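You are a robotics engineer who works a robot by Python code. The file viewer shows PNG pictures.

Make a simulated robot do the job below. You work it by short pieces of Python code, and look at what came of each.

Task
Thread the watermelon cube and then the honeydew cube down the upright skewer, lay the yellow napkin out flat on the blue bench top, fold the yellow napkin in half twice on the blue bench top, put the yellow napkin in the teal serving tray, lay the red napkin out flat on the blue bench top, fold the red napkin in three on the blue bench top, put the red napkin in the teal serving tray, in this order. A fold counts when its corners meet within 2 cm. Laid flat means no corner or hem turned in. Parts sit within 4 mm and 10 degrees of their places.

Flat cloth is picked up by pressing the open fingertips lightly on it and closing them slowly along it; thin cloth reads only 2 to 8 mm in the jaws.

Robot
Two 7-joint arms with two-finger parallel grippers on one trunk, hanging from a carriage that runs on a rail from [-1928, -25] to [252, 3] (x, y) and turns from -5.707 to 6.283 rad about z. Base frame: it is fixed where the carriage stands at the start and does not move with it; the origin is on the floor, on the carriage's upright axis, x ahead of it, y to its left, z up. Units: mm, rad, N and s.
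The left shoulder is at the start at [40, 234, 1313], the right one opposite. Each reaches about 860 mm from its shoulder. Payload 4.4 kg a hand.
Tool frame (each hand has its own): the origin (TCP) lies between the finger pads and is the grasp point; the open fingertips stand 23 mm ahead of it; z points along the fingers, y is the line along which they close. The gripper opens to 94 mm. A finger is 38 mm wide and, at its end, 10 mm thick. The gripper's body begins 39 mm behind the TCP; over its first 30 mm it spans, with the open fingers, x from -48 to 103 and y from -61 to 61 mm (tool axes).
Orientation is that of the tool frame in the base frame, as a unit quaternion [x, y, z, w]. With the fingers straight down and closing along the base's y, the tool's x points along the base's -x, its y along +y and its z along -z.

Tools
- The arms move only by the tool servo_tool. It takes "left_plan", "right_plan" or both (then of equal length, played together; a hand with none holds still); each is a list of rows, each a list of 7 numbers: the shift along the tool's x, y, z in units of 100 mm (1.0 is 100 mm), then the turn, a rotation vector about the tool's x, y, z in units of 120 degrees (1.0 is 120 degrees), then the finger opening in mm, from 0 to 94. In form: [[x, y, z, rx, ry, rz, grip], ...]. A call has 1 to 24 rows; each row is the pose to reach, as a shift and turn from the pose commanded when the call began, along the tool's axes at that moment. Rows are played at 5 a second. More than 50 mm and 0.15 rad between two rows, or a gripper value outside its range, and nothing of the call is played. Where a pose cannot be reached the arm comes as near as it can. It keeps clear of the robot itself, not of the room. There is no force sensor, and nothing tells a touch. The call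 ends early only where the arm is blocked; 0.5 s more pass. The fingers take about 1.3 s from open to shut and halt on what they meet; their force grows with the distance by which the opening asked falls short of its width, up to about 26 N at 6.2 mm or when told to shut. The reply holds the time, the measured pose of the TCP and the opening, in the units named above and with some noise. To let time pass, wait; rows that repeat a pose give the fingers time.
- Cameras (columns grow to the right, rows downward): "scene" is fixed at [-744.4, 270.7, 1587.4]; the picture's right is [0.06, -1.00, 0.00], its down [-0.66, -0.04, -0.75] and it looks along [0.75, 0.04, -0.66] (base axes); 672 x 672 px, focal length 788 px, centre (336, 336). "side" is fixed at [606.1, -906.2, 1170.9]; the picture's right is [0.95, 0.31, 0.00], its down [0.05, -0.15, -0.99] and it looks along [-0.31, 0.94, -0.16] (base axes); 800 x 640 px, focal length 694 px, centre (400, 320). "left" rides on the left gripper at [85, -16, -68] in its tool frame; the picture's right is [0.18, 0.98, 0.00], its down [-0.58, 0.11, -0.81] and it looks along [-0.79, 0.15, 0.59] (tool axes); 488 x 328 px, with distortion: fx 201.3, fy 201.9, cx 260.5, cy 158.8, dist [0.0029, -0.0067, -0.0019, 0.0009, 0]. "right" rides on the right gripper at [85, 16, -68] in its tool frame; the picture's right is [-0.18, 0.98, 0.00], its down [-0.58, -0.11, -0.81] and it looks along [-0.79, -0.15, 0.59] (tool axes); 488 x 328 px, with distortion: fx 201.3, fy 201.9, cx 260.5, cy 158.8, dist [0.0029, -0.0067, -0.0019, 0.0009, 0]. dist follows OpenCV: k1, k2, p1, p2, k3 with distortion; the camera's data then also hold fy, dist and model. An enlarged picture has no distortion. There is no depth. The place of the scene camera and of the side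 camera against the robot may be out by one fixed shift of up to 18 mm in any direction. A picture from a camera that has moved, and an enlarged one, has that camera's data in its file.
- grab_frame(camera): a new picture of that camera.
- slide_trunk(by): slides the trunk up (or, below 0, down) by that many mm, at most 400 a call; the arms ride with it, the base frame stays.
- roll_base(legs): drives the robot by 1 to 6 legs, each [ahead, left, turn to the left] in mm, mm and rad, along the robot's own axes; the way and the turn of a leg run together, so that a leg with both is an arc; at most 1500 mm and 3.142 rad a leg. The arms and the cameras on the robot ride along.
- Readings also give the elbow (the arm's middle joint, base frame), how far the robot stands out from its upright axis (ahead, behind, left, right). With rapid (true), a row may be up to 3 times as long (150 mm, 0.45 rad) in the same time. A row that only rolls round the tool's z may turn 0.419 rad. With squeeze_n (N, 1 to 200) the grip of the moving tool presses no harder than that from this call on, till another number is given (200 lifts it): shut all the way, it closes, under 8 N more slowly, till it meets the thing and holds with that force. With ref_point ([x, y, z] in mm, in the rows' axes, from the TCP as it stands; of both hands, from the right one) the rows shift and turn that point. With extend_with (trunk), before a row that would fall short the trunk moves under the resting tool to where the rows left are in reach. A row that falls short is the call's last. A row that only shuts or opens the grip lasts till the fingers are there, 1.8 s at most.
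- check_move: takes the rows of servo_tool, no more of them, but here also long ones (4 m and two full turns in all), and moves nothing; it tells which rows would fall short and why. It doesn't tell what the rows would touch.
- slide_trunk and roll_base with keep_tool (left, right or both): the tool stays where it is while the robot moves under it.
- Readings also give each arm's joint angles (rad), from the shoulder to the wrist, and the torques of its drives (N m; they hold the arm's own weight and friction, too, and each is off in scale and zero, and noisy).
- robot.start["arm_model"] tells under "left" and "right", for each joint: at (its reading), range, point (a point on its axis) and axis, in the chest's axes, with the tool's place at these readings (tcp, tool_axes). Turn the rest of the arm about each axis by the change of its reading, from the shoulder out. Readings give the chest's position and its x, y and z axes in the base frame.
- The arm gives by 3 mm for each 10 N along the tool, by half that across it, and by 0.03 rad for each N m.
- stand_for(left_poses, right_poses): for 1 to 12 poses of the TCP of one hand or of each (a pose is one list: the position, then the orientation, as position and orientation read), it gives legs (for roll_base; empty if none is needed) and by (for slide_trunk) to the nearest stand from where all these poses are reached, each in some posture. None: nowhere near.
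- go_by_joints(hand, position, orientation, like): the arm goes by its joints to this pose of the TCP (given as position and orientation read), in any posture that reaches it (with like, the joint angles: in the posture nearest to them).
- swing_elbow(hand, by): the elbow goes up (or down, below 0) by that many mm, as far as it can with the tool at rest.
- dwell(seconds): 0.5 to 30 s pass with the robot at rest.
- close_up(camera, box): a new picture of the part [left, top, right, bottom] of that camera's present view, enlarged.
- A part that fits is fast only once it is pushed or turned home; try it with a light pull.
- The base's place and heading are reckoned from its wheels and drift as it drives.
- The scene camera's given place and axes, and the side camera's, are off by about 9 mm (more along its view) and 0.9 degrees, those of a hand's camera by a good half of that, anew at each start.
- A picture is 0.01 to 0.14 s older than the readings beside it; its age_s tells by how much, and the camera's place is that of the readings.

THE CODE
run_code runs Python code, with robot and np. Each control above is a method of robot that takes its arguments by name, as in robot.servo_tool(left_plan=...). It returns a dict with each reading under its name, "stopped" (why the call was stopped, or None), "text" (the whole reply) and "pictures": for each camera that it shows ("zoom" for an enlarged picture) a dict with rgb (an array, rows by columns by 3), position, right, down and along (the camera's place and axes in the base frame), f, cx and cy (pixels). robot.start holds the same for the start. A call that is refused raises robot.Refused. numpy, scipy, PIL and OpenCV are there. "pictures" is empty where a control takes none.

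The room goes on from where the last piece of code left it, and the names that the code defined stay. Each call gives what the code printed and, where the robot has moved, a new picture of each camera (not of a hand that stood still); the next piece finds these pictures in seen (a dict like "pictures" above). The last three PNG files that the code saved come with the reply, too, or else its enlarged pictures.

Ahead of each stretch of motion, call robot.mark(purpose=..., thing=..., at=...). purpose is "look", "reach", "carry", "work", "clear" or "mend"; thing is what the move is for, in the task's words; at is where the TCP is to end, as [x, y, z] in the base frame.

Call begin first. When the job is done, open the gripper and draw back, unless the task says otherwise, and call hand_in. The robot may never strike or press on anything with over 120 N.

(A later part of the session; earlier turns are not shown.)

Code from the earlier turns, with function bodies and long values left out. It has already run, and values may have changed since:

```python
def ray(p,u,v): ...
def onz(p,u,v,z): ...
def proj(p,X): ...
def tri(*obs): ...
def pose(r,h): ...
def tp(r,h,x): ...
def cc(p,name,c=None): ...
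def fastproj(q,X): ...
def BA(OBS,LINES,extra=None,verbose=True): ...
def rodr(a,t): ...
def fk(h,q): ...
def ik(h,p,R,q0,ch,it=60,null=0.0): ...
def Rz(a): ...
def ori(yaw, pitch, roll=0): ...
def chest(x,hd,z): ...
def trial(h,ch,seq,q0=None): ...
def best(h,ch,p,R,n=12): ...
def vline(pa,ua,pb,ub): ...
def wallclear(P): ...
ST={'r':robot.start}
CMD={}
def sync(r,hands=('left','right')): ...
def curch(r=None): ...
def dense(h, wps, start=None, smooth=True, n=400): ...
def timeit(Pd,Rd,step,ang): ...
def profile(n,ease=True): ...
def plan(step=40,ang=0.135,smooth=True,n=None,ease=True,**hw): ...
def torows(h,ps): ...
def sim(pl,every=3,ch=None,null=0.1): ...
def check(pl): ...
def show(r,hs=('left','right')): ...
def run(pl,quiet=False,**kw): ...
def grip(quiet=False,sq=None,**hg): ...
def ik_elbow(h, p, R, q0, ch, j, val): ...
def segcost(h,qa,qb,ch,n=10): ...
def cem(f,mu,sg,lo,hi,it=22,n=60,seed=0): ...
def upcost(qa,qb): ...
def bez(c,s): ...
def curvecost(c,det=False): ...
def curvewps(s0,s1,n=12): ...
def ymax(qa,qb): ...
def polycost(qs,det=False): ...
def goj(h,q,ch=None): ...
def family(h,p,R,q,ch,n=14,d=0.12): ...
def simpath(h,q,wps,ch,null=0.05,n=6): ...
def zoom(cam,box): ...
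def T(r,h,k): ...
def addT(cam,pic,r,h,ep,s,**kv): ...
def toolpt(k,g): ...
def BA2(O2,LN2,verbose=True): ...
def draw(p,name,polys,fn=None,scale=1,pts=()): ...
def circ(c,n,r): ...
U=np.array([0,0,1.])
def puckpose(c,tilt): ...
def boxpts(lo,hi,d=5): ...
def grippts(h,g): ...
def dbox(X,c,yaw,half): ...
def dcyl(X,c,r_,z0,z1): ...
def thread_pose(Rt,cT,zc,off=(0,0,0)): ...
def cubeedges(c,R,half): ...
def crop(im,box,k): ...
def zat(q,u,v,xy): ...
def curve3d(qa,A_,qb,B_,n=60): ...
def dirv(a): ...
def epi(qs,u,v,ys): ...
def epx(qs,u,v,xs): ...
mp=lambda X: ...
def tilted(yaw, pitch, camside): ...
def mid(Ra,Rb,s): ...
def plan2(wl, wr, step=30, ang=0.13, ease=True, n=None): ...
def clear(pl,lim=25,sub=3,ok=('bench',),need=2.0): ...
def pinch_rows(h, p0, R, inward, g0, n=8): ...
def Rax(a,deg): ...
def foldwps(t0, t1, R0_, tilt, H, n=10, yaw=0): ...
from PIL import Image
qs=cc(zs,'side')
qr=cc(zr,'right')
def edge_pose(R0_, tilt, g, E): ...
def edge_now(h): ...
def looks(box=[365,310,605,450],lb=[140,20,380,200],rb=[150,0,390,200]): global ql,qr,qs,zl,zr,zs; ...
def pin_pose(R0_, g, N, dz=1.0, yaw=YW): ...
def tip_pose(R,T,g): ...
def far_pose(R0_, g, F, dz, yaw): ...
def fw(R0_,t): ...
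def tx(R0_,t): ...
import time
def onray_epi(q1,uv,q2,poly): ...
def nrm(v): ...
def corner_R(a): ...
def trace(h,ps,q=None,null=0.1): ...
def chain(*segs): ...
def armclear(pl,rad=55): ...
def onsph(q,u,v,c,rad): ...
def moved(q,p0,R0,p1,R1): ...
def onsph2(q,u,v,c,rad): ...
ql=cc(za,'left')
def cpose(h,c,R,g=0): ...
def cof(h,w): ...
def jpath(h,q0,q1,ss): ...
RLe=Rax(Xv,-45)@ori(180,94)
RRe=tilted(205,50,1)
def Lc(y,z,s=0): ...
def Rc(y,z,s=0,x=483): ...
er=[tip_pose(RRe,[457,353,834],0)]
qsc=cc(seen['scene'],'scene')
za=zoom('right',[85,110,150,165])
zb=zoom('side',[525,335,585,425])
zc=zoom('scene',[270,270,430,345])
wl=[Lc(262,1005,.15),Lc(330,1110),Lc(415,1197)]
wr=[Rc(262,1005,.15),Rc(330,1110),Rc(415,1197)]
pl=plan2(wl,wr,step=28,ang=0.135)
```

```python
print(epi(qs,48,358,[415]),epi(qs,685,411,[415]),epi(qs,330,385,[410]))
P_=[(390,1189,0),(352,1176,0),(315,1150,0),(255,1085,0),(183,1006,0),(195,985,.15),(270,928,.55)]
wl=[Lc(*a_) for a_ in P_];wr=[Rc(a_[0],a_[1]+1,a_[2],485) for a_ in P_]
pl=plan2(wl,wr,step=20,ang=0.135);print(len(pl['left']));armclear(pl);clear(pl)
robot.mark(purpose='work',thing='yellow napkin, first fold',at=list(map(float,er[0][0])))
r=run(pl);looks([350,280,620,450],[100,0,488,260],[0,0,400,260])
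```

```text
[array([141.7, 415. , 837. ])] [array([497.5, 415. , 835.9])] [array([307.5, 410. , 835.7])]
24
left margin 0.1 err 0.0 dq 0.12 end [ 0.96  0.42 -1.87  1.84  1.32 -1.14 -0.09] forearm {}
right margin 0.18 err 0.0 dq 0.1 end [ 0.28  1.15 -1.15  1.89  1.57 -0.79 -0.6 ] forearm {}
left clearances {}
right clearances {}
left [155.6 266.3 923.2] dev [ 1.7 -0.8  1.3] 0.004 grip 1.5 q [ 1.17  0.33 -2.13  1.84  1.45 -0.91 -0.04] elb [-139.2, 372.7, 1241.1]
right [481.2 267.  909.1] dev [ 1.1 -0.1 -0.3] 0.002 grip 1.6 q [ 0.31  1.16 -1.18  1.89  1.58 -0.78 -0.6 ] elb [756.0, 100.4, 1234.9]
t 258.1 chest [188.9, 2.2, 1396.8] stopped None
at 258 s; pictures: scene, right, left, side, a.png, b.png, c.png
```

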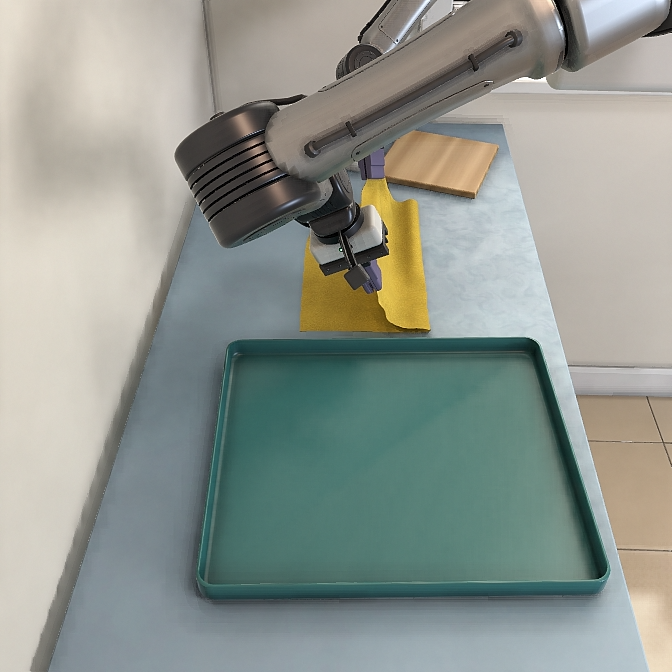

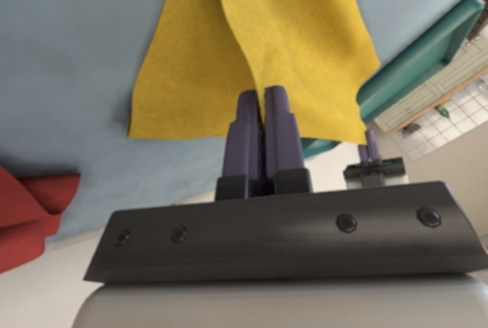

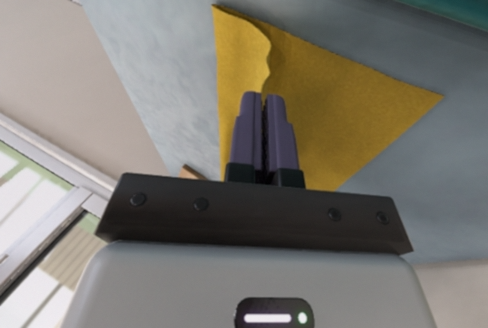

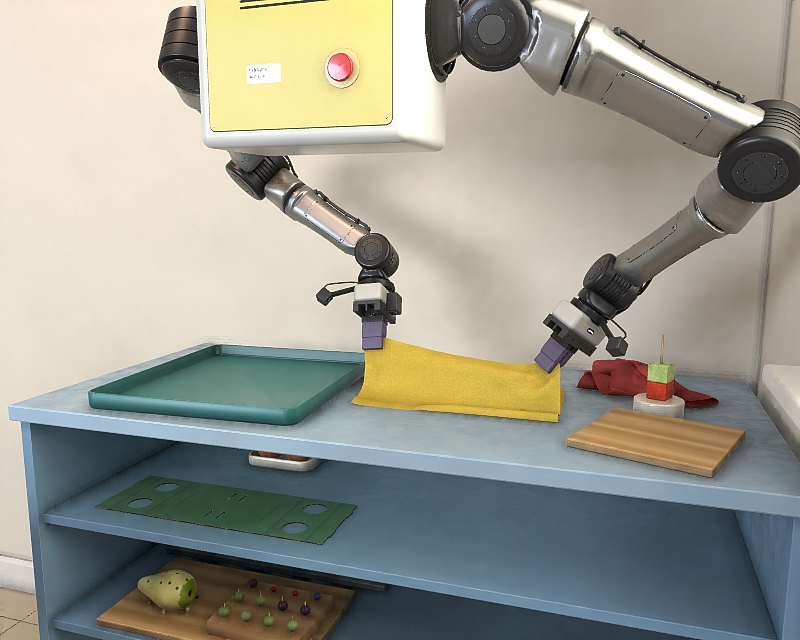

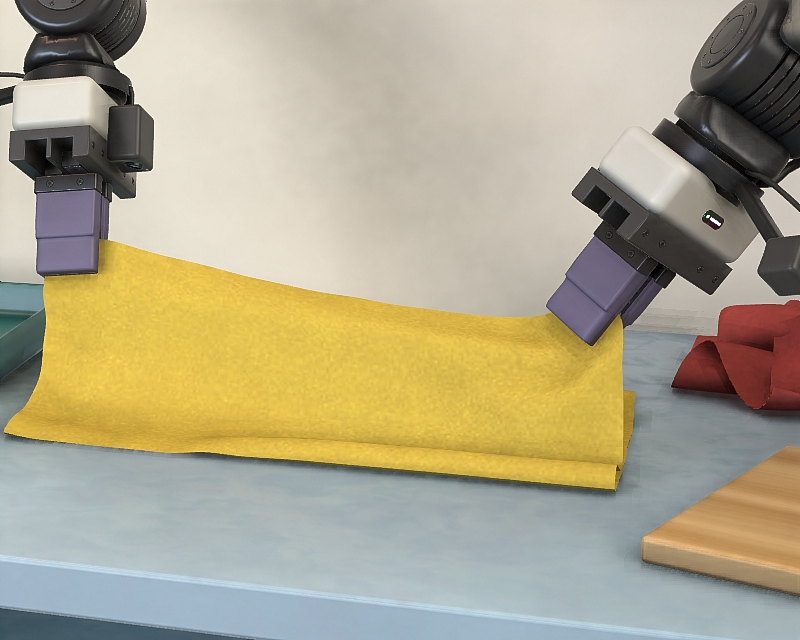

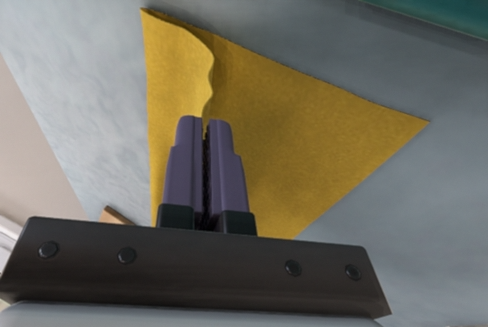

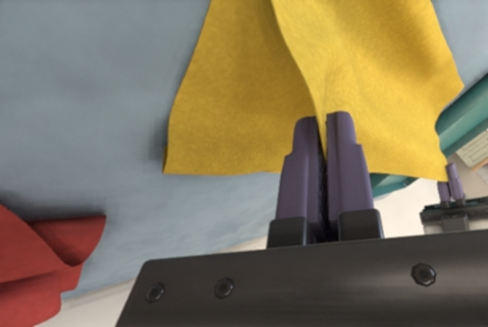

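```python
qsc=cc(seen['scene'],'scene')
print('BL',onz(ql,430,121,820.3),onz(qsc,299,331,820.3))
print('BR',tri((qr,163,174),(qs,636,391)),onz(qr,163,174,820.3))
print('foldL',tri((qs,3,432),(ql,140,8)),'foldR',onz(qs,616,490,820.3))
za=zoom('right',[100,85,180,160]);Image.fromarray(za['rgb']).save('/tmp/a.png')
zb=zoom('side',[535,385,585,430]);Image.fromarray(zb['rgb']).save('/tmp/b.png')
```

```text
BL [140.6 364.4 820.3] [142.6 367.1 820.3]
BR (array([495.1, 357. , 834. ]), array([1.8, 1.8])) [483.6 376.4 820.3]
foldL (array([149.2, 170.2, 823.7]), array([0.5, 0.5])) foldR [503.  188.  820.3]
at 258 s; pictures: a.png, b.png
```

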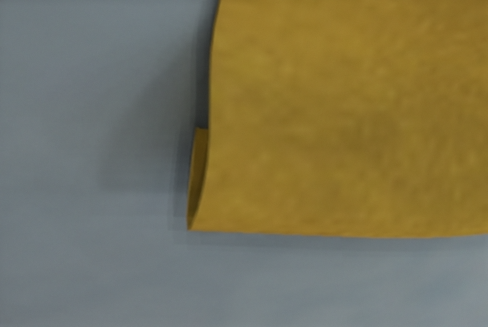

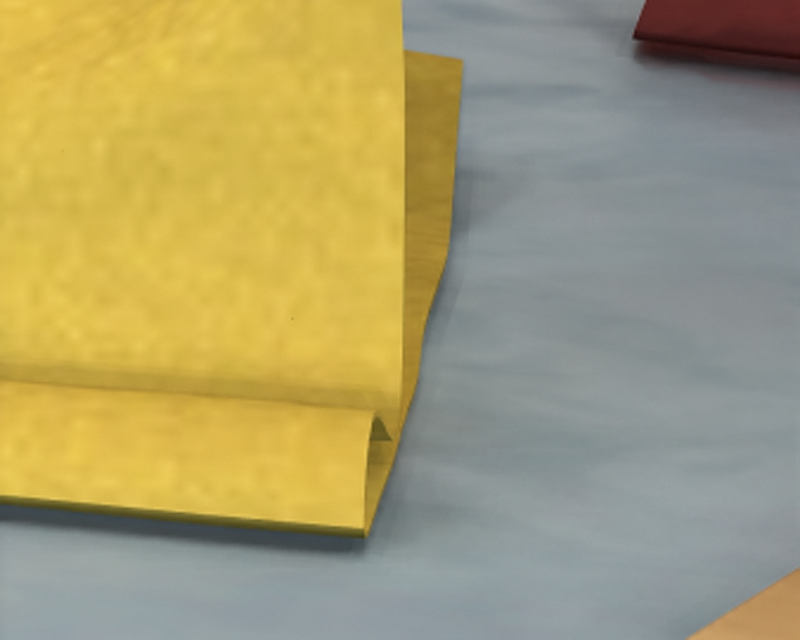

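```python
qa=cc(za,'right');print(onz(qa,196,128,820),onz(qa,188,231,834))
za=zoom('right',[115,95,255,175]);Image.fromarray(np.clip(za['rgb']*1.5,0,255).astype(np.uint8)).save('/tmp/a.png')
zb=zoom('scene',[285,225,345,340]);Image.fromarray(zb['rgb']).save('/tmp/b.png')
zc=zoom('left',[300,80,460,200]);Image.fromarray(np.clip(zc['rgb']*1.5,0,255).astype(np.uint8)).save('/tmp/c.png')
qa=cc(za,'right')
```

```text
[490.8 347.1 820. ] [493.4 358.4 834. ]
at 258 s; pictures: a.png, b.png, c.png
```

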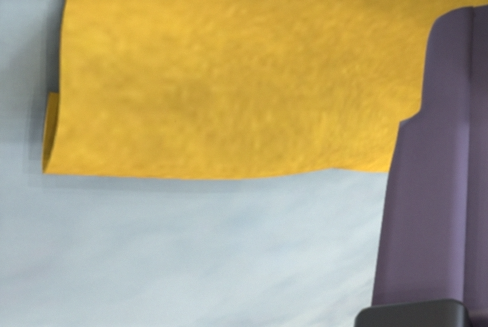

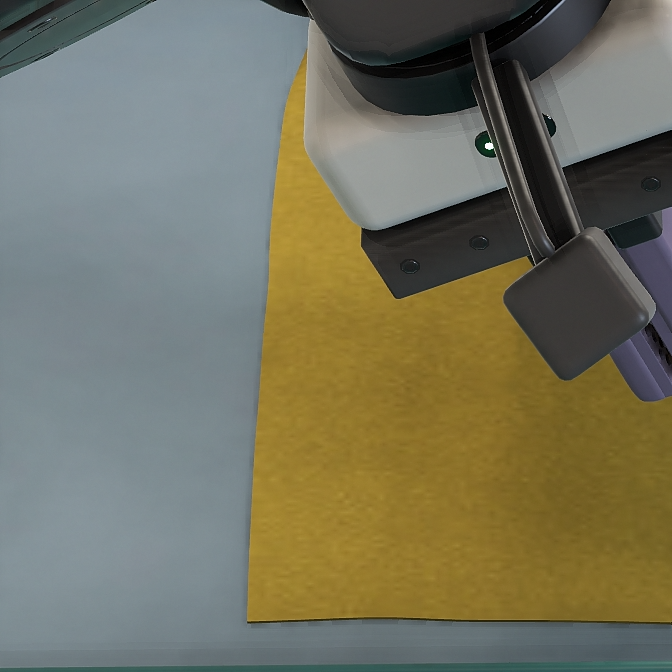

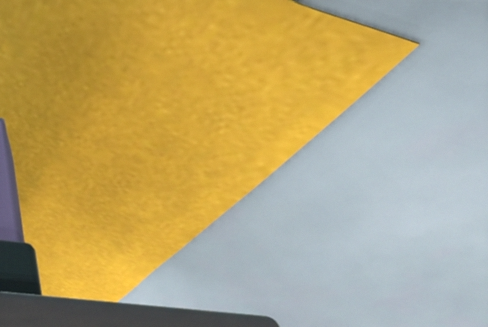

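```python
P_=[(205,972,.4),(120,975,.4),(40,950,.4)]
wl=[Lc(*a_) for a_ in P_];wr=[Rc(a_[0]+2,a_[1]+6,a_[2]*.5,487) for a_ in P_]
pl=plan2(wl,wr,step=24,ang=0.135);print(len(pl['left']));armclear(pl);clear(pl);check(pl)
robot.mark(purpose='mend',thing='yellow napkin, corner curled under',at=list(map(float,wr[-1][0])))
r=run(pl);looks([330,280,620,460],[100,0,488,260],[0,0,400,260])
```

```text
12
left margin 0.21 err 0.0 dq 0.12 end [ 0.66  0.36 -2.09  2.28  0.6  -1.36  0.57] forearm {}
right margin 0.23 err 0.0 dq 0.15 end [-0.23  1.43 -1.29  2.24  0.62 -0.21 -0.37] forearm {}
left clearances {}
right clearances {}
every row is in reach
left [154.7  37.5 945. ] dev [ 0.7 -0.4  1.2] 0.005 grip 1.5 q [ 0.85  0.22 -2.29  2.28  0.61 -1.21  0.8 ] elb [-97.8, 309.2, 1140.4]
right [482.6  40.  934.2] dev [ 0.5 -1.  -1.8] 0.009 grip 1.6 q [-0.23  1.43 -1.29  2.23  0.66 -0.2  -0.42] elb [790.3, 24.0, 1312.3]
t 261.0 chest [188.7, 3.5, 1397.3] stopped None
at 261 s; pictures: scene, right, left, side, a.png, b.png, c.png
```

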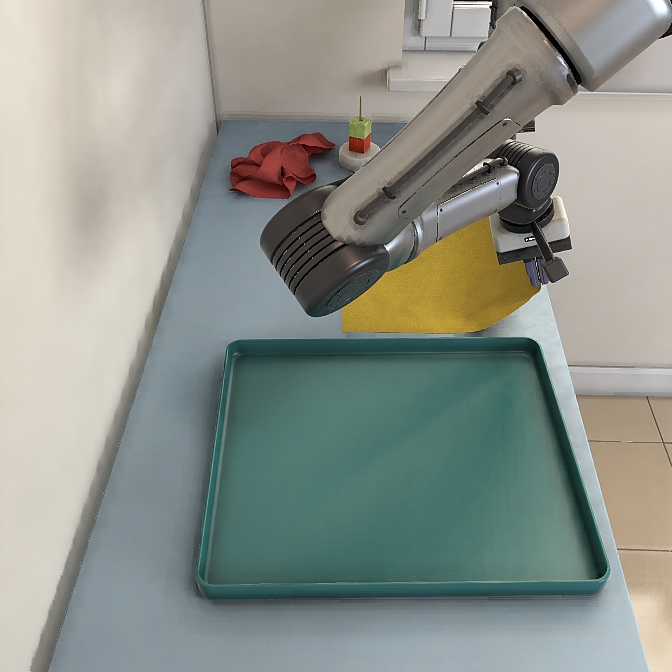

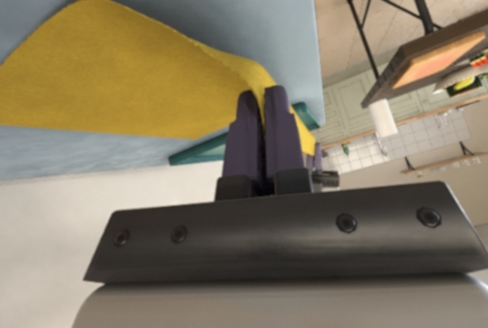

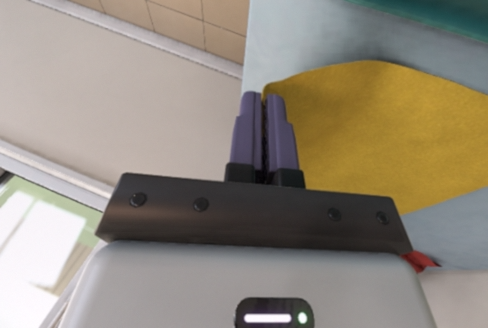

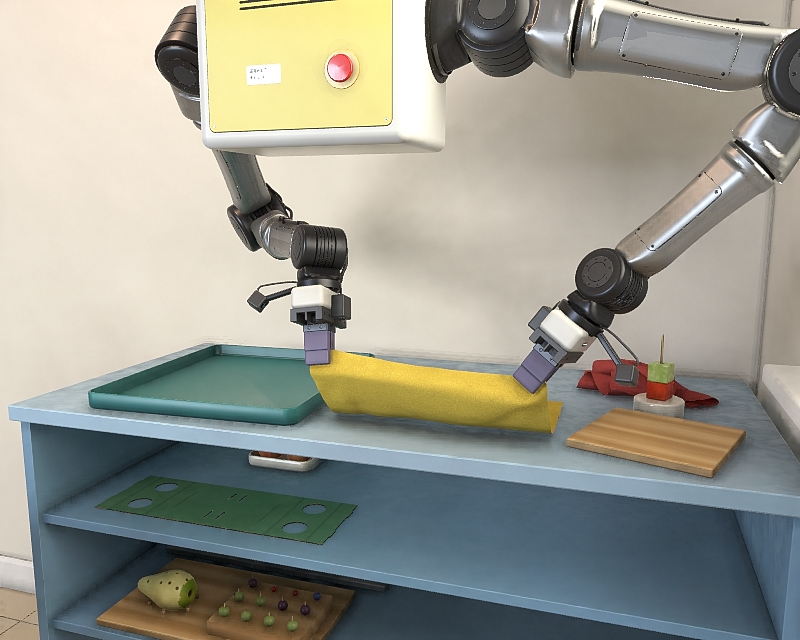

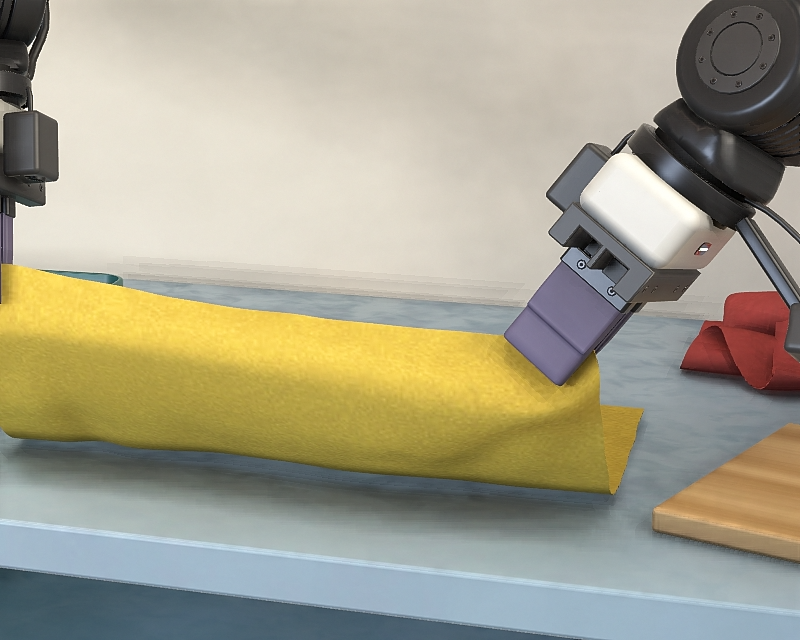

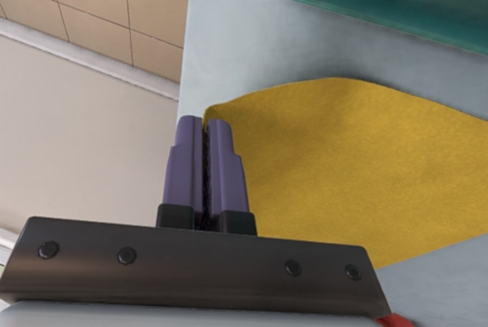

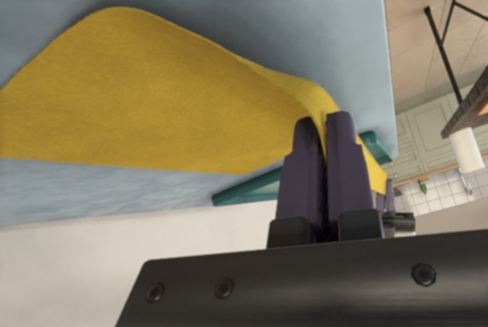

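```python
qsc=cc(seen['scene'],'scene')
print('BL',onz(qsc,343,332,820.3),'BR',onz(qs,644,408,820.3))
za=zoom('side',[540,390,580,440]);Image.fromarray(za['rgb']).save('/tmp/a.png')
zb=zoom('right',[0,20,130,150]);Image.fromarray(np.clip(zb['rgb']*1.4,0,255).astype(np.uint8)).save('/tmp/b.png')
qq=cc(seen['right'],'right');print([onz(qq,u,v,820.3).round(0) for u,v in [(0,124),(0,68),(100,133),(180,139),(30,36)]])
```

```text
BL [143.4 301.9 820.3] BR [499.1 313.1 820.3]
[array([463., 316., 820.]), array([498., 212., 820.]), array([360., 318., 820.]), array([185., 315., 820.]), array([500., 166., 820.])]
at 261 s; pictures: a.png, b.png
```

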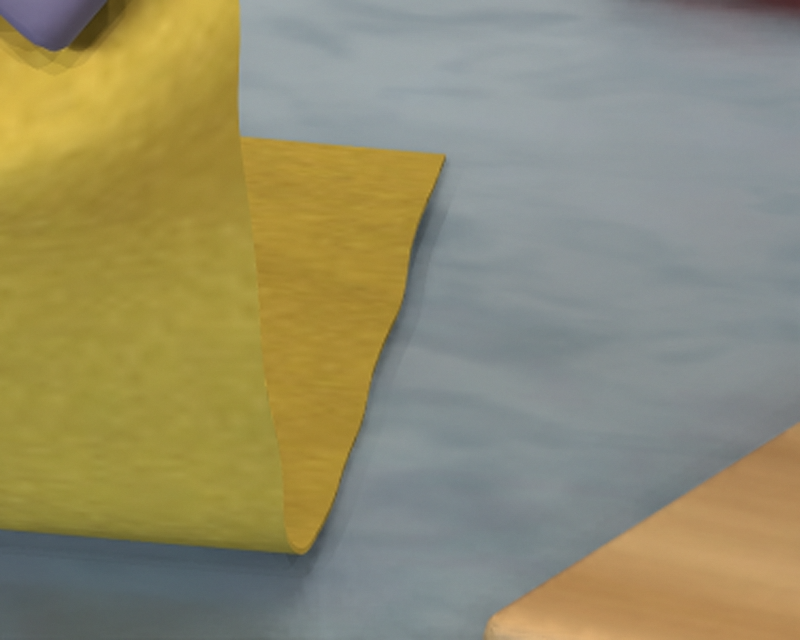

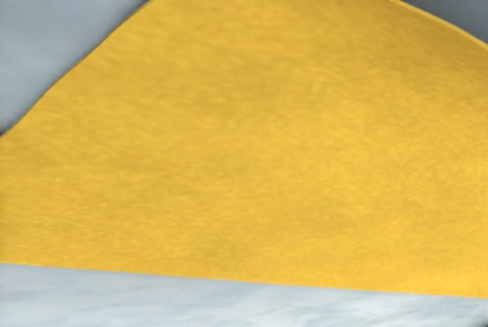

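```python
wl=[Lc(85,985,.6),Lc(128,1004,.75),Lc(170,965,.8),tip_pose(RLe,[157,238,868],0)]
wr=[Rc(93,988,.25,487),Rc(138,1006,.35,487),Rc(180,968,.55,486),tip_pose(RRe,[461,262,866],0)]
pl=plan2(wl,wr,step=22,ang=0.135);print(len(pl['left']));armclear(pl);clear(pl);check(pl)
robot.mark(purpose='work',thing='yellow napkin, first fold',at=[465,295,852])
r=run(pl);looks([330,300,620,460],[100,0,488,260],[40,0,440,260])
```

```text
15
left margin 0.21 err 0.0 dq 0.13 end [ 0.85  0.34 -1.81  1.54  1.67 -1.29 -0.39] forearm {}
right margin 0.18 err 0.0 dq 0.12 end [ 0.28  1.06 -1.12  1.76  1.66 -0.94 -0.16] forearm {'skewer': (43, 14)}
left clearances {}
right clearances {}
every row is in reach
left [156.2 254.9 884.1] dev [ 0.8  0.7 -0.1] 0.006 grip 1.5 q [ 1.02  0.28 -2.06  1.54  1.86 -1.1  -0.42] elb [-123.3, 350.5, 1189.4]
right [473.1 269.8 884. ] dev [-1.3  1.6  0.4] 0.005 grip 1.6 q [ 0.32  1.06 -1.16  1.75  1.68 -0.93 -0.17] elb [735.3, 113.6, 1202.8]
t 264.4 chest [188.7, 3.5, 1397.8] stopped None
at 264 s; pictures: scene, right, left, side, a.png, b.png, c.png
```

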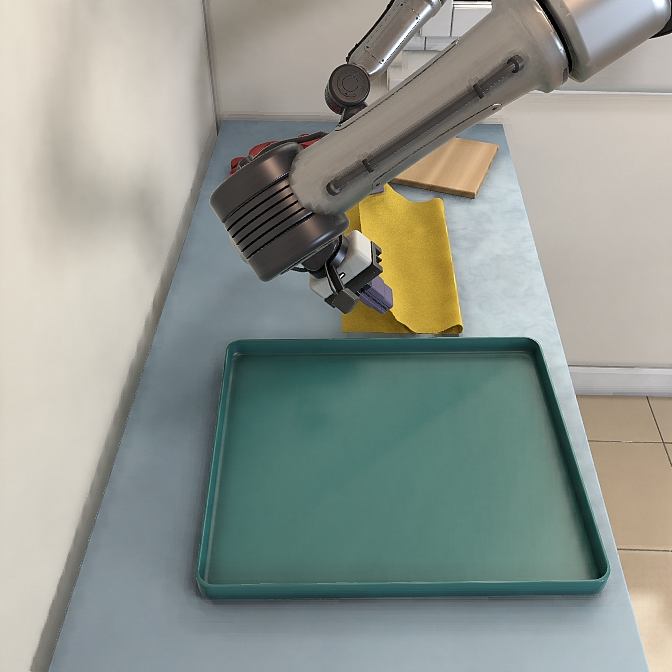

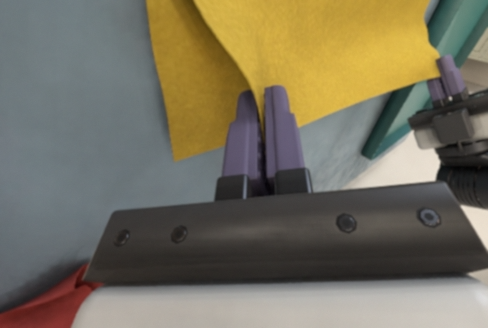

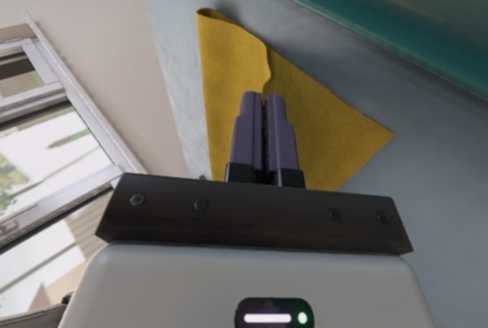

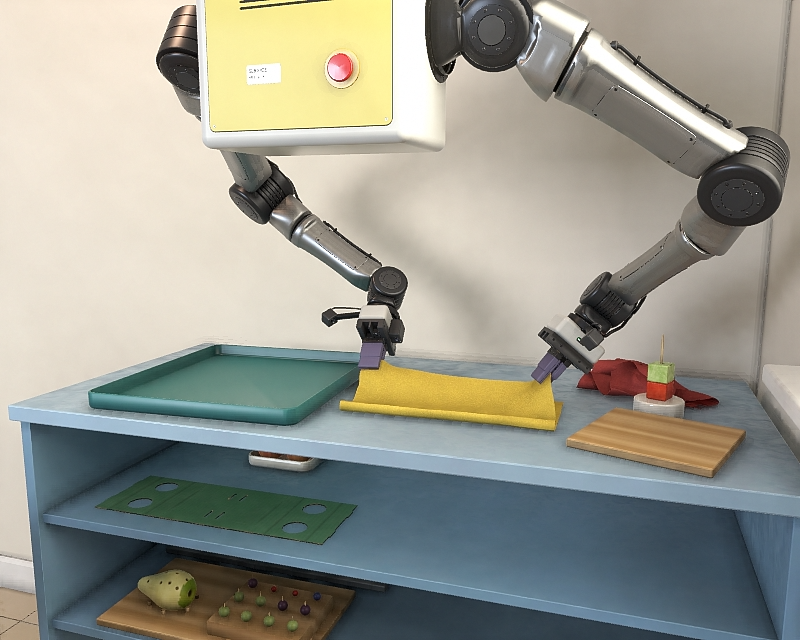

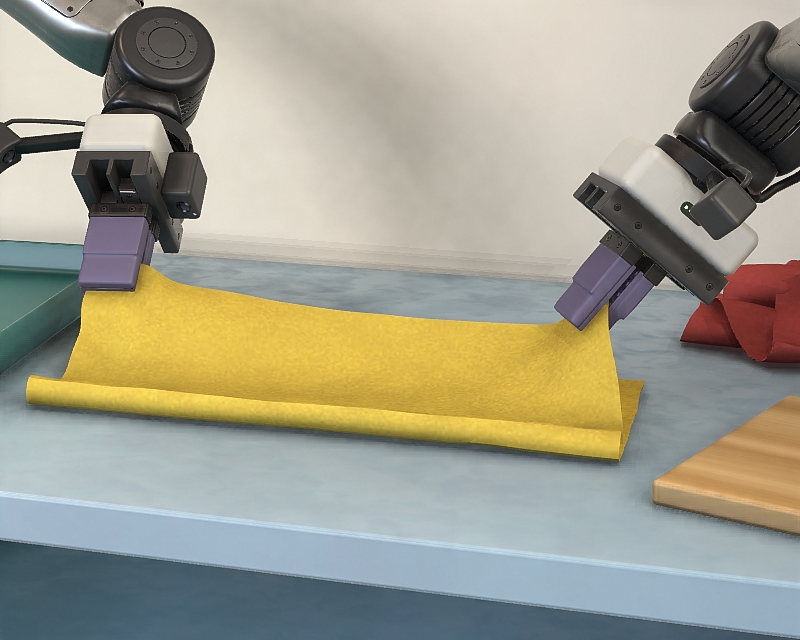

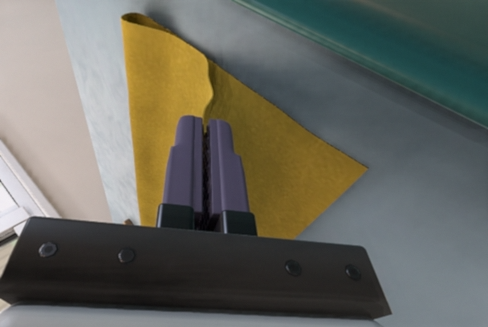

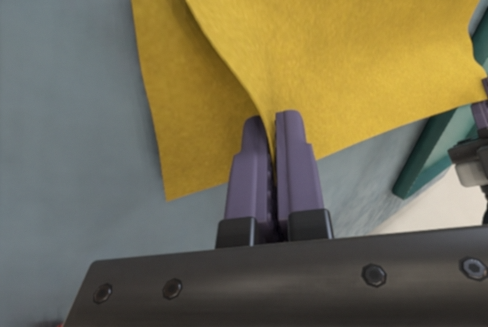

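```python
print('BL',onz(ql,368,168,820.3),'BR',onz(qr,166,200,820.3),onz(qs,645,381,820.3))
def inpad(q,u,v,h):
    p,R=pose(ST['r'],h);o,d=ray(q,u,v);t=((p-o)@R[:,1])/(d@R[:,1]);return ((o+t*d-p)@R).round(0)
za=zoom('side',[520,350,570,400]);qa=cc(za,'side');Image.fromarray(za['rgb']).save('/tmp/a.png')
zb=zoom('side',[345,335,405,395]);qb=cc(zb,'side');Image.fromarray(zb['rgb']).save('/tmp/b.png')
zc=zoom('right',[225,60,305,200]);qc=cc(zc,'right');Image.fromarray(np.clip(zc['rgb']*1.6,0,255).astype(np.uint8)).save('/tmp/c.png')
print('R side',inpad(qs,608,305,'right'),inpad(qs,610,330,'right'),'hem',inpad(qs,558,320,'right'))
print('L side',inpad(qs,84,291,'left'),'hem',inpad(qs,146,265,'left'))
print('fold',tri((qs,27,390),(ql,122,16)),onz(qs,620,460,820.3))
```

```text
BL [141.5 302.6 820.3] BR [498.5 314.3 820.3] [499.9 311.9 820.3]
R side [21.  0.  1.] [47. -0. 12.] hem [-24.  -0.  28.]
L side [18.  0. 22.] hem [-22.  -0.   1.]
fold (array([149.7, 121.9, 832.5]), array([0.1, 0.1])) [503.1 142.9 820.3]
at 265 s; pictures: a.png, b.png, c.png
```

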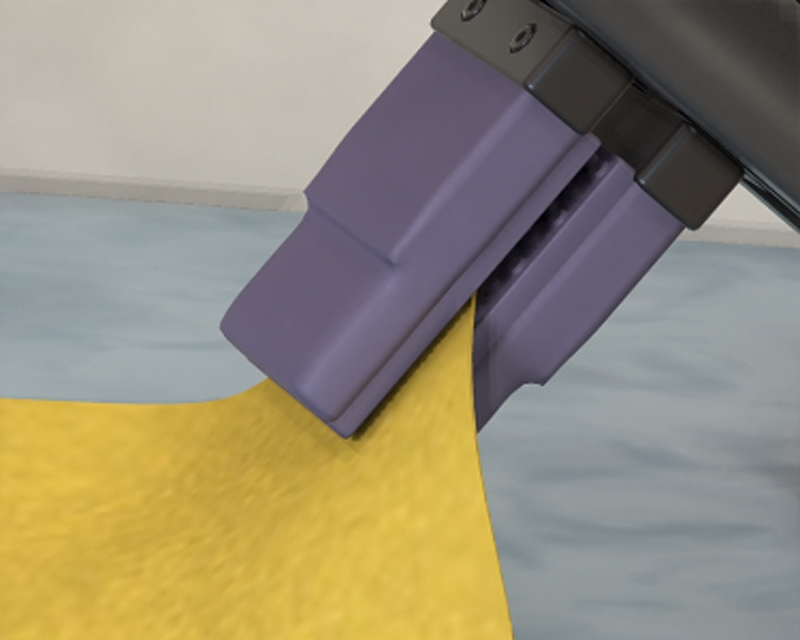

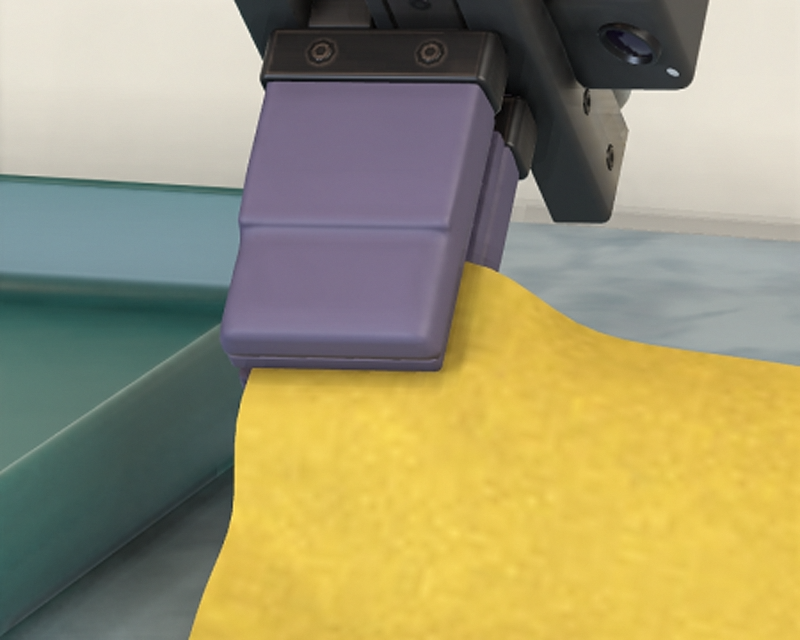

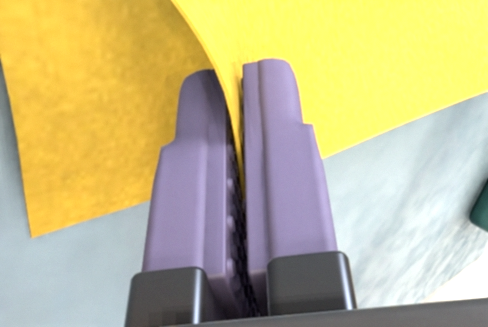

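```python
el=tip_pose(RLe,[155.5,273,835],0);er=tip_pose(RRe,[469,293,834],0)
pl=plan2([el],[er],step=14)
def release(w,up=55,g=16,side=np.zeros(3)):
    p,R,_=w;z=R[:,2]
    return [(p,R,8),(p+U*1.5,R,g),(p-10*z+U*2,R,g+2),(p-26*z+U*3,R,g+4),(p-42*z+U*8+side*.4,R,g+8),(p-up*z+U*18+side,R,g+12)]
pl2={'left':release(el),'right':release(er)}
al={h:pl[h]+pl2[h] for h in pl};clear(al);armclear(al)
r=run(pl,quiet=True)
robot.mark(purpose='clear',thing='yellow napkin',at=list(map(float,pl2['right'][-1][0])))
r=run(pl2);looks([330,330,600,470],[100,0,488,260],[40,0,440,260])
```

```text
left clearances {'bench': (3.8, 7)}
right clearances {'bench': (4.9, 7)}
left margin 0.54 err 0.0 dq 0.06 end [ 0.94  0.32 -1.77  1.4   1.78 -1.38 -0.51] forearm {}
right margin 0.78 err 0.0 dq 0.05 end [ 0.36  1.09 -1.07  1.68  1.77 -1.06 -0.25] forearm {'skewer': (22, 5), 'green': (48, 4)}
left [149.3 328.  910.4] dev [-0.8 -0.   2.4] 0.004 grip 27.7 q [ 1.08  0.28 -1.98  1.41  1.96 -1.24 -0.55] elb [-118.8, 363.8, 1213.8]
right [514.1 315.5 910.1] dev [-0.3  1.3 -1.7] 0.004 grip 28.0 q [ 0.38  1.09 -1.1   1.67  1.78 -1.06 -0.26] elb [740.8, 126.8, 1219.8]
t 268.2 chest [187.8, 1.8, 1397.1] stopped None
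at 268 s; pictures: scene, right, left, side, a.png, b.png, c.png
```

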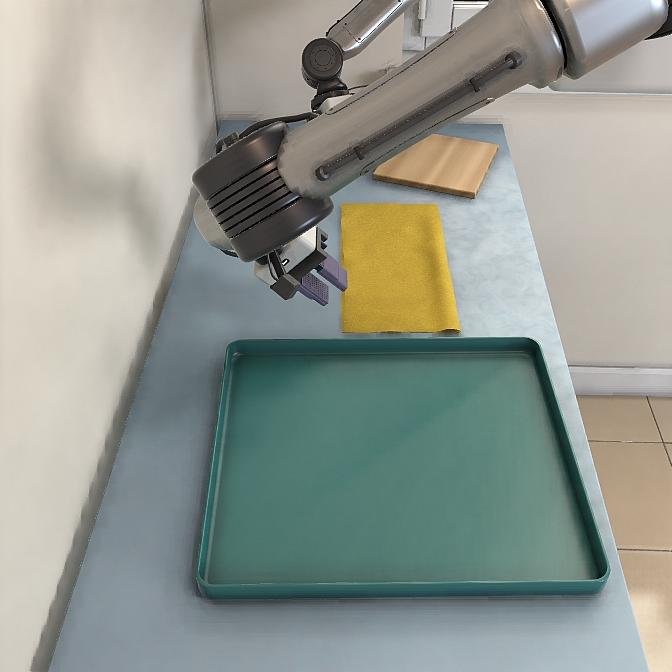

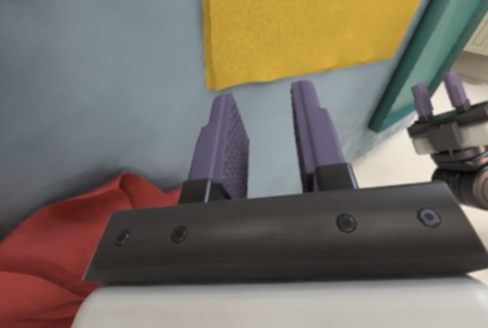

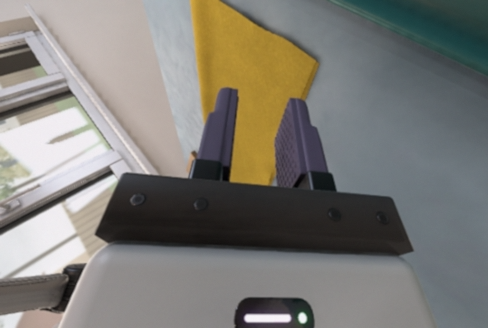

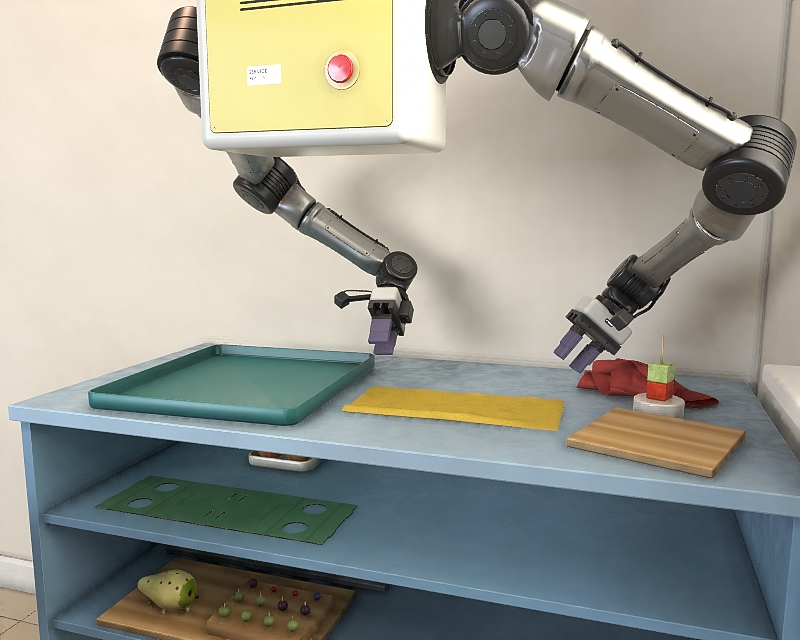

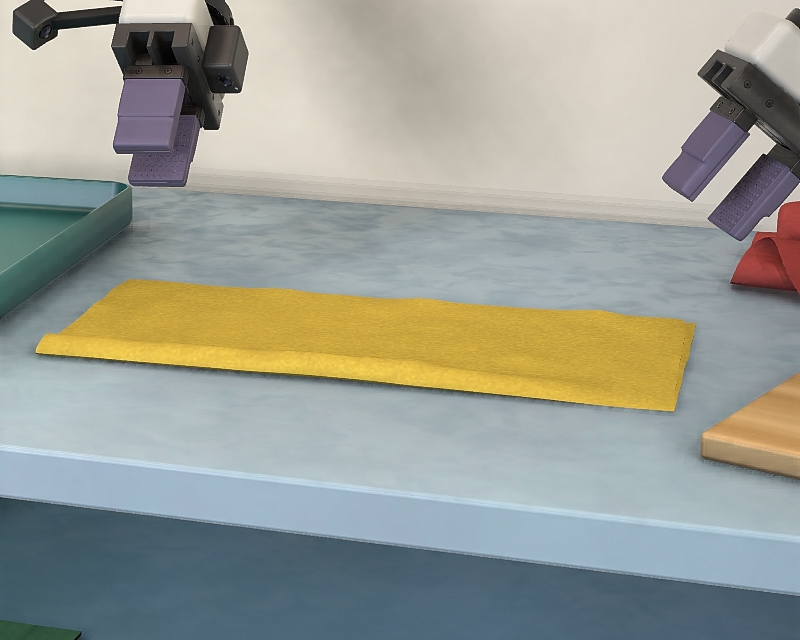

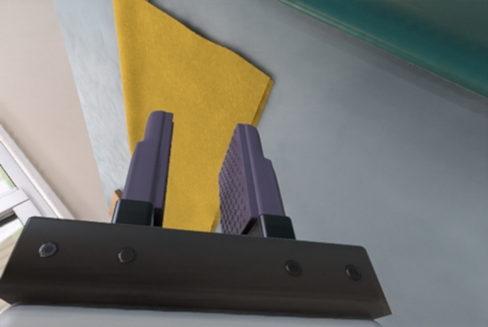

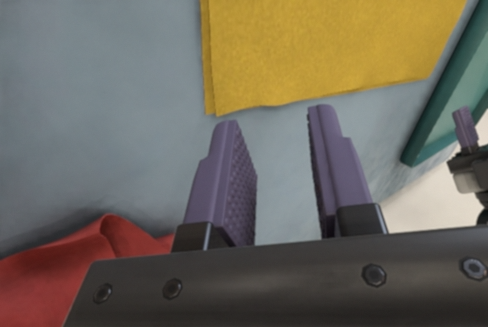

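```python
qsc=cc(seen['scene'],'scene')
E1=onz(qs,36,352,821);E2=onz(qs,675,411,820.5);H1=onz(ql,271,80,821);H2b=onz(qr,206,115,820.3);H2t=onz(qr,217,116,822)
print(E1,E2,H1,H2b,H2t,onz(qsc,461,332,822),onz(qsc,439,204,821))
Cc=(E1+E2)/2;Mm=(H1+(H2b+H2t)/2)/2;print(Cc,Mm,[onz(qs,u,v,821).round(0) for u,v in [(250,371),(350,381),(450,391)]])
ax=nrm((Mm-Cc)*[1,1,0]);yw2=np.degrees(np.arctan2(ax[1],ax[0]))-90;print(yw2)
RLn=ori(270+yw2,90);RRf=ori(90+yw2,90)
PL=Cc*[1,1,0]+ax*12+[-1.5,0,840.0];PR=Mm*[1,1,0]-ax*21+[0,0,885.]
wl=[(np.array([255,200,925.]),mid(CMD['left'][1],RLn,.7),70),(PL+U*32,RLn,88),(PL,RLn,88)]
wr=[(np.array([420,305,925.]),mid(CMD['right'][1],RRf,.6),60),(PR+U*14+[10,0,0],mid(CMD['right'][1],RRf,.96),80),(PR,RRf,80)]
pl=plan2(wl,wr,step=28,ang=0.14);print(len(pl['left']));armclear(pl);clear(pl);check(pl)
```

```text
[150.6 129.3 821. ] [507.6 144.1 820.5] [141.4 300.7 821. ] [498.9 322.5 820.3] [491.5 323.3 822. ] [149.7 127.8 822. ] [506.6 142.5 821. ]
[329.1 136.7 820.8] [318.3 311.8 821.1] [array([277., 135., 821.]), array([334., 136., 821.]), array([390., 137., 821.])]
3.5342410551744052
23
left margin 0.33 err 0.0 dq 0.18 end [ 0.48 -0.07 -1.82  1.51  0.48 -1.47  1.86] forearm {}
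right margin 0.51 err 0.0 dq 0.08 end [ 0.71  0.64 -1.69  1.96  0.67 -1.31 -1.73] forearm {'skewer': (60, 0)}
left clearances {'bench': (-2.0, 23)}
right clearances {}
every row is in reach
at 268 s; pictures: scene, side
```

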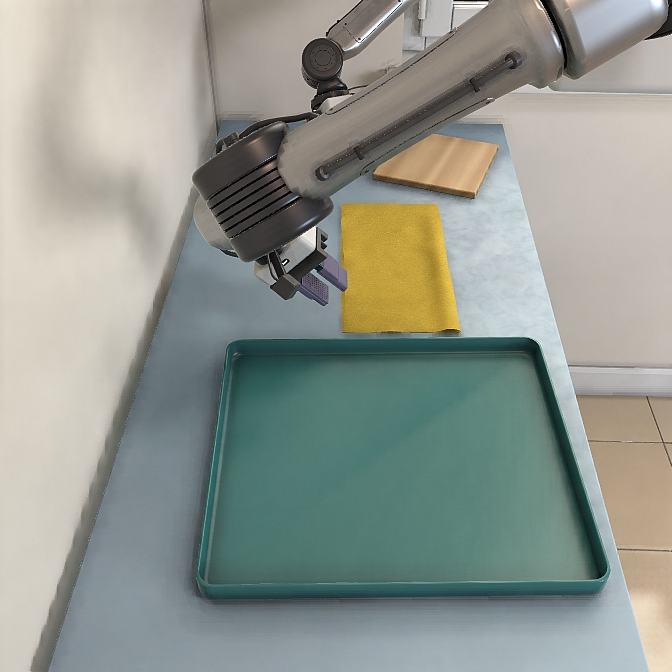

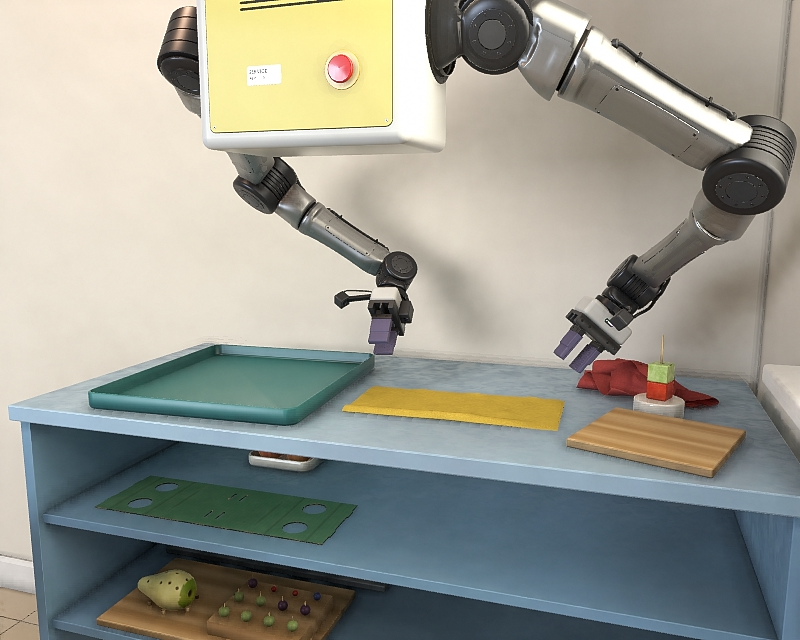

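```python
robot.mark(purpose='reach',thing='yellow napkin',at=list(map(float,PL)))
r=run(pl,quiet=True)
robot.mark(purpose='work',thing='yellow napkin, second fold',at=list(map(float,PL)))
gs=list(np.linspace(88,4,15)[1:])+[0]
r=run({'left':[(PL,RLn,g) for g in gs]});looks([340,330,590,460],[140,20,400,200],[40,0,440,220])
```

```text
left [329.  148.7 843.7] dev [2.1 0.  3.7] 0.007 grip 2.8 q [ 0.72 -0.16 -2.09  1.53  0.71 -1.31  2.12] elb [45.0, 269.6, 1113.7]
t 280.9 chest [189.5, 1.4, 1396.1] stopped None
at 281 s; pictures: scene, right, left, side, a.png, b.png, c.png
```

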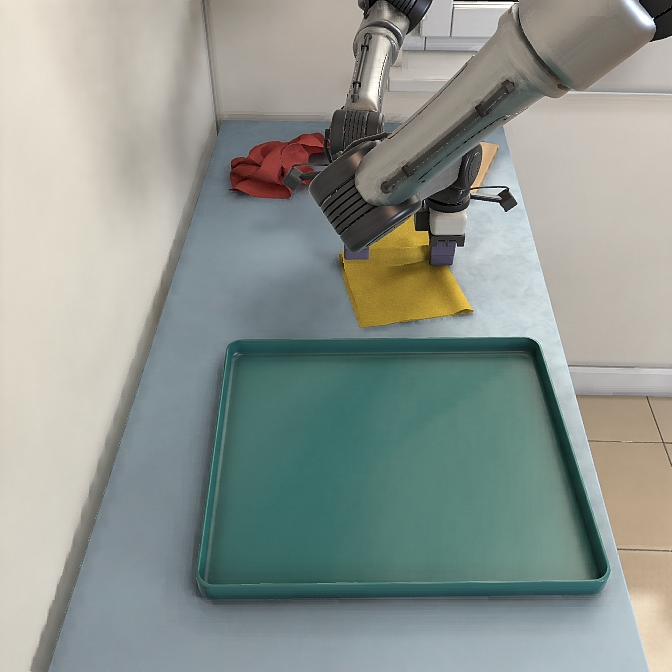

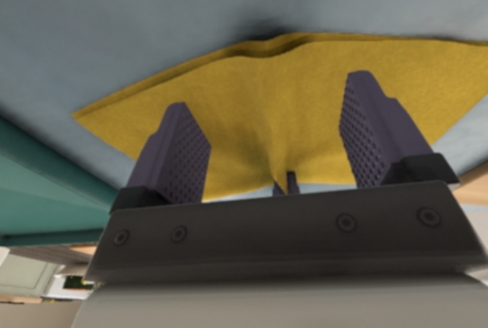

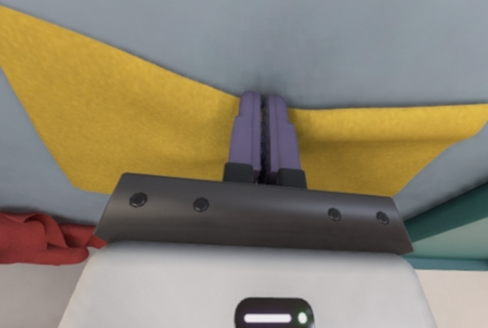

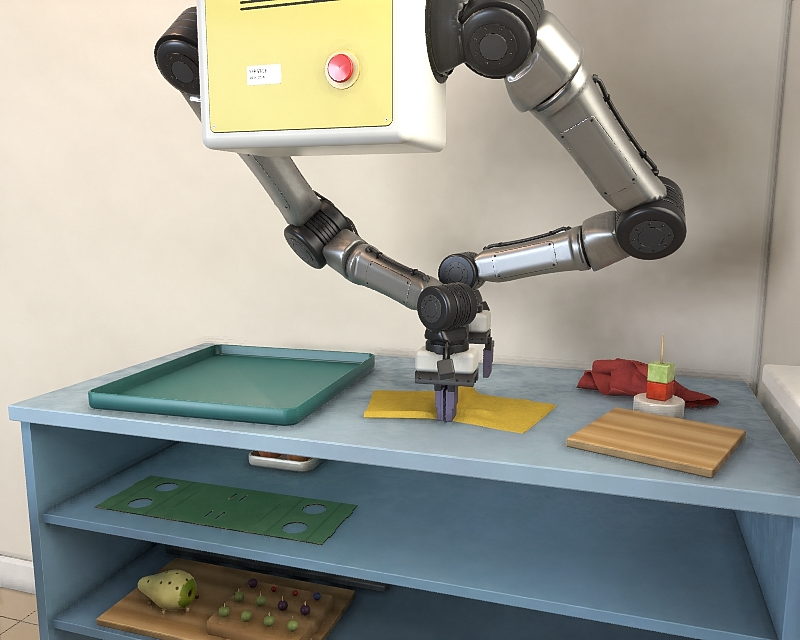

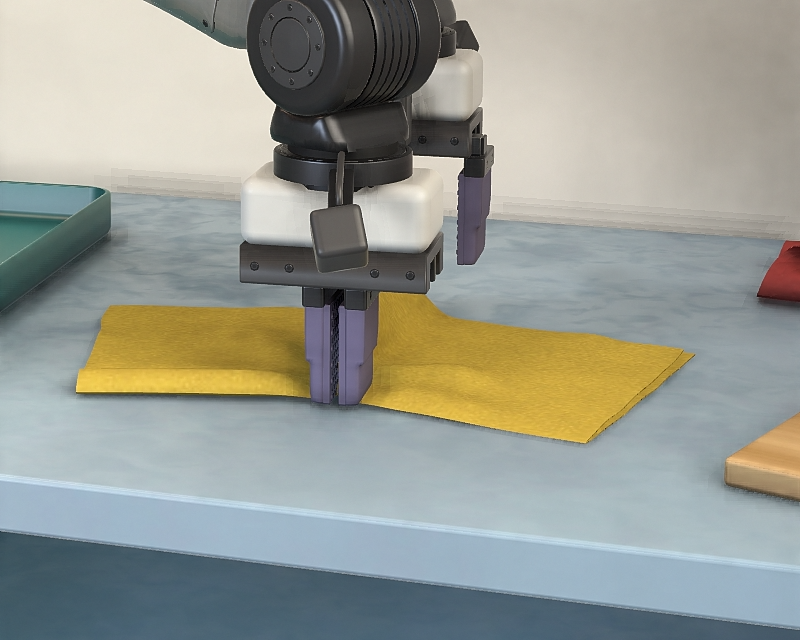

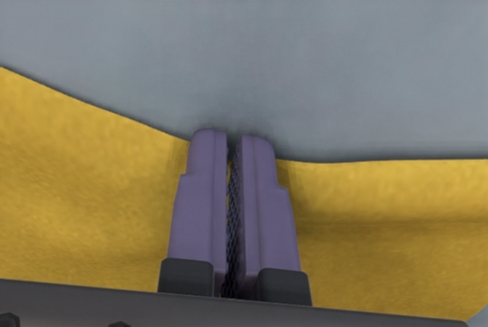

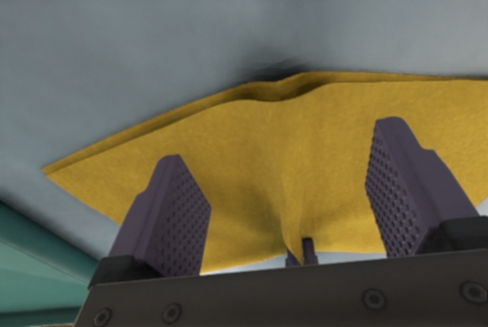

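```python
za=zoom('right',[170,0,390,110]);qa=cc(za,'right');Image.fromarray(np.clip(za['rgb']*1.5,0,255).astype(np.uint8)).save('/tmp/a.png')
zb=zoom('scene',[325,205,485,335]);qb=cc(zb,'scene');Image.fromarray(zb['rgb']).save('/tmp/b.png')
zc=zoom('right',[240,130,330,200]);Image.fromarray(np.clip(zc['rgb']*1.3,0,255).astype(np.uint8)).save('/tmp/c.png')
print('E1',onz(qs,76,392,821),'E2',onz(qs,586,442,820.5),'H2b',onz(qs,696,355,820.3),'H2t',onz(qs,684,350,822),'H1',onz(qr,41,170,821))
print('B hem',[onz(qr,u,v,820.3).round(0) for u,v in [(100,141),(160,116),(220,92),(310,71),(360,72),(420,76)]])
print('T hem',[onz(qr,u,v,822).round(0) for u,v in [(100,150),(160,126),(220,103),(330,83),(360,82),(420,81)]])
```

```text
E1 [199.2 106.1 821. ] E2 [458.6 114.5 820.5] H2b [491.9 283.5 820.3] H2t [485.2 285.2 822. ] H1 [153.7 274.5 821. ]
B hem [array([209., 290., 820.]), array([254., 300., 820.]), array([291., 309., 820.]), array([339., 313., 820.]), array([363., 309., 820.]), array([394., 303., 820.])]
T hem [array([206., 285., 822.]), array([252., 295., 822.]), array([290., 304., 822.]), array([349., 306., 822.]), array([364., 305., 822.]), array([394., 301., 822.])]
at 281 s; pictures: a.png, b.png, c.png
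```

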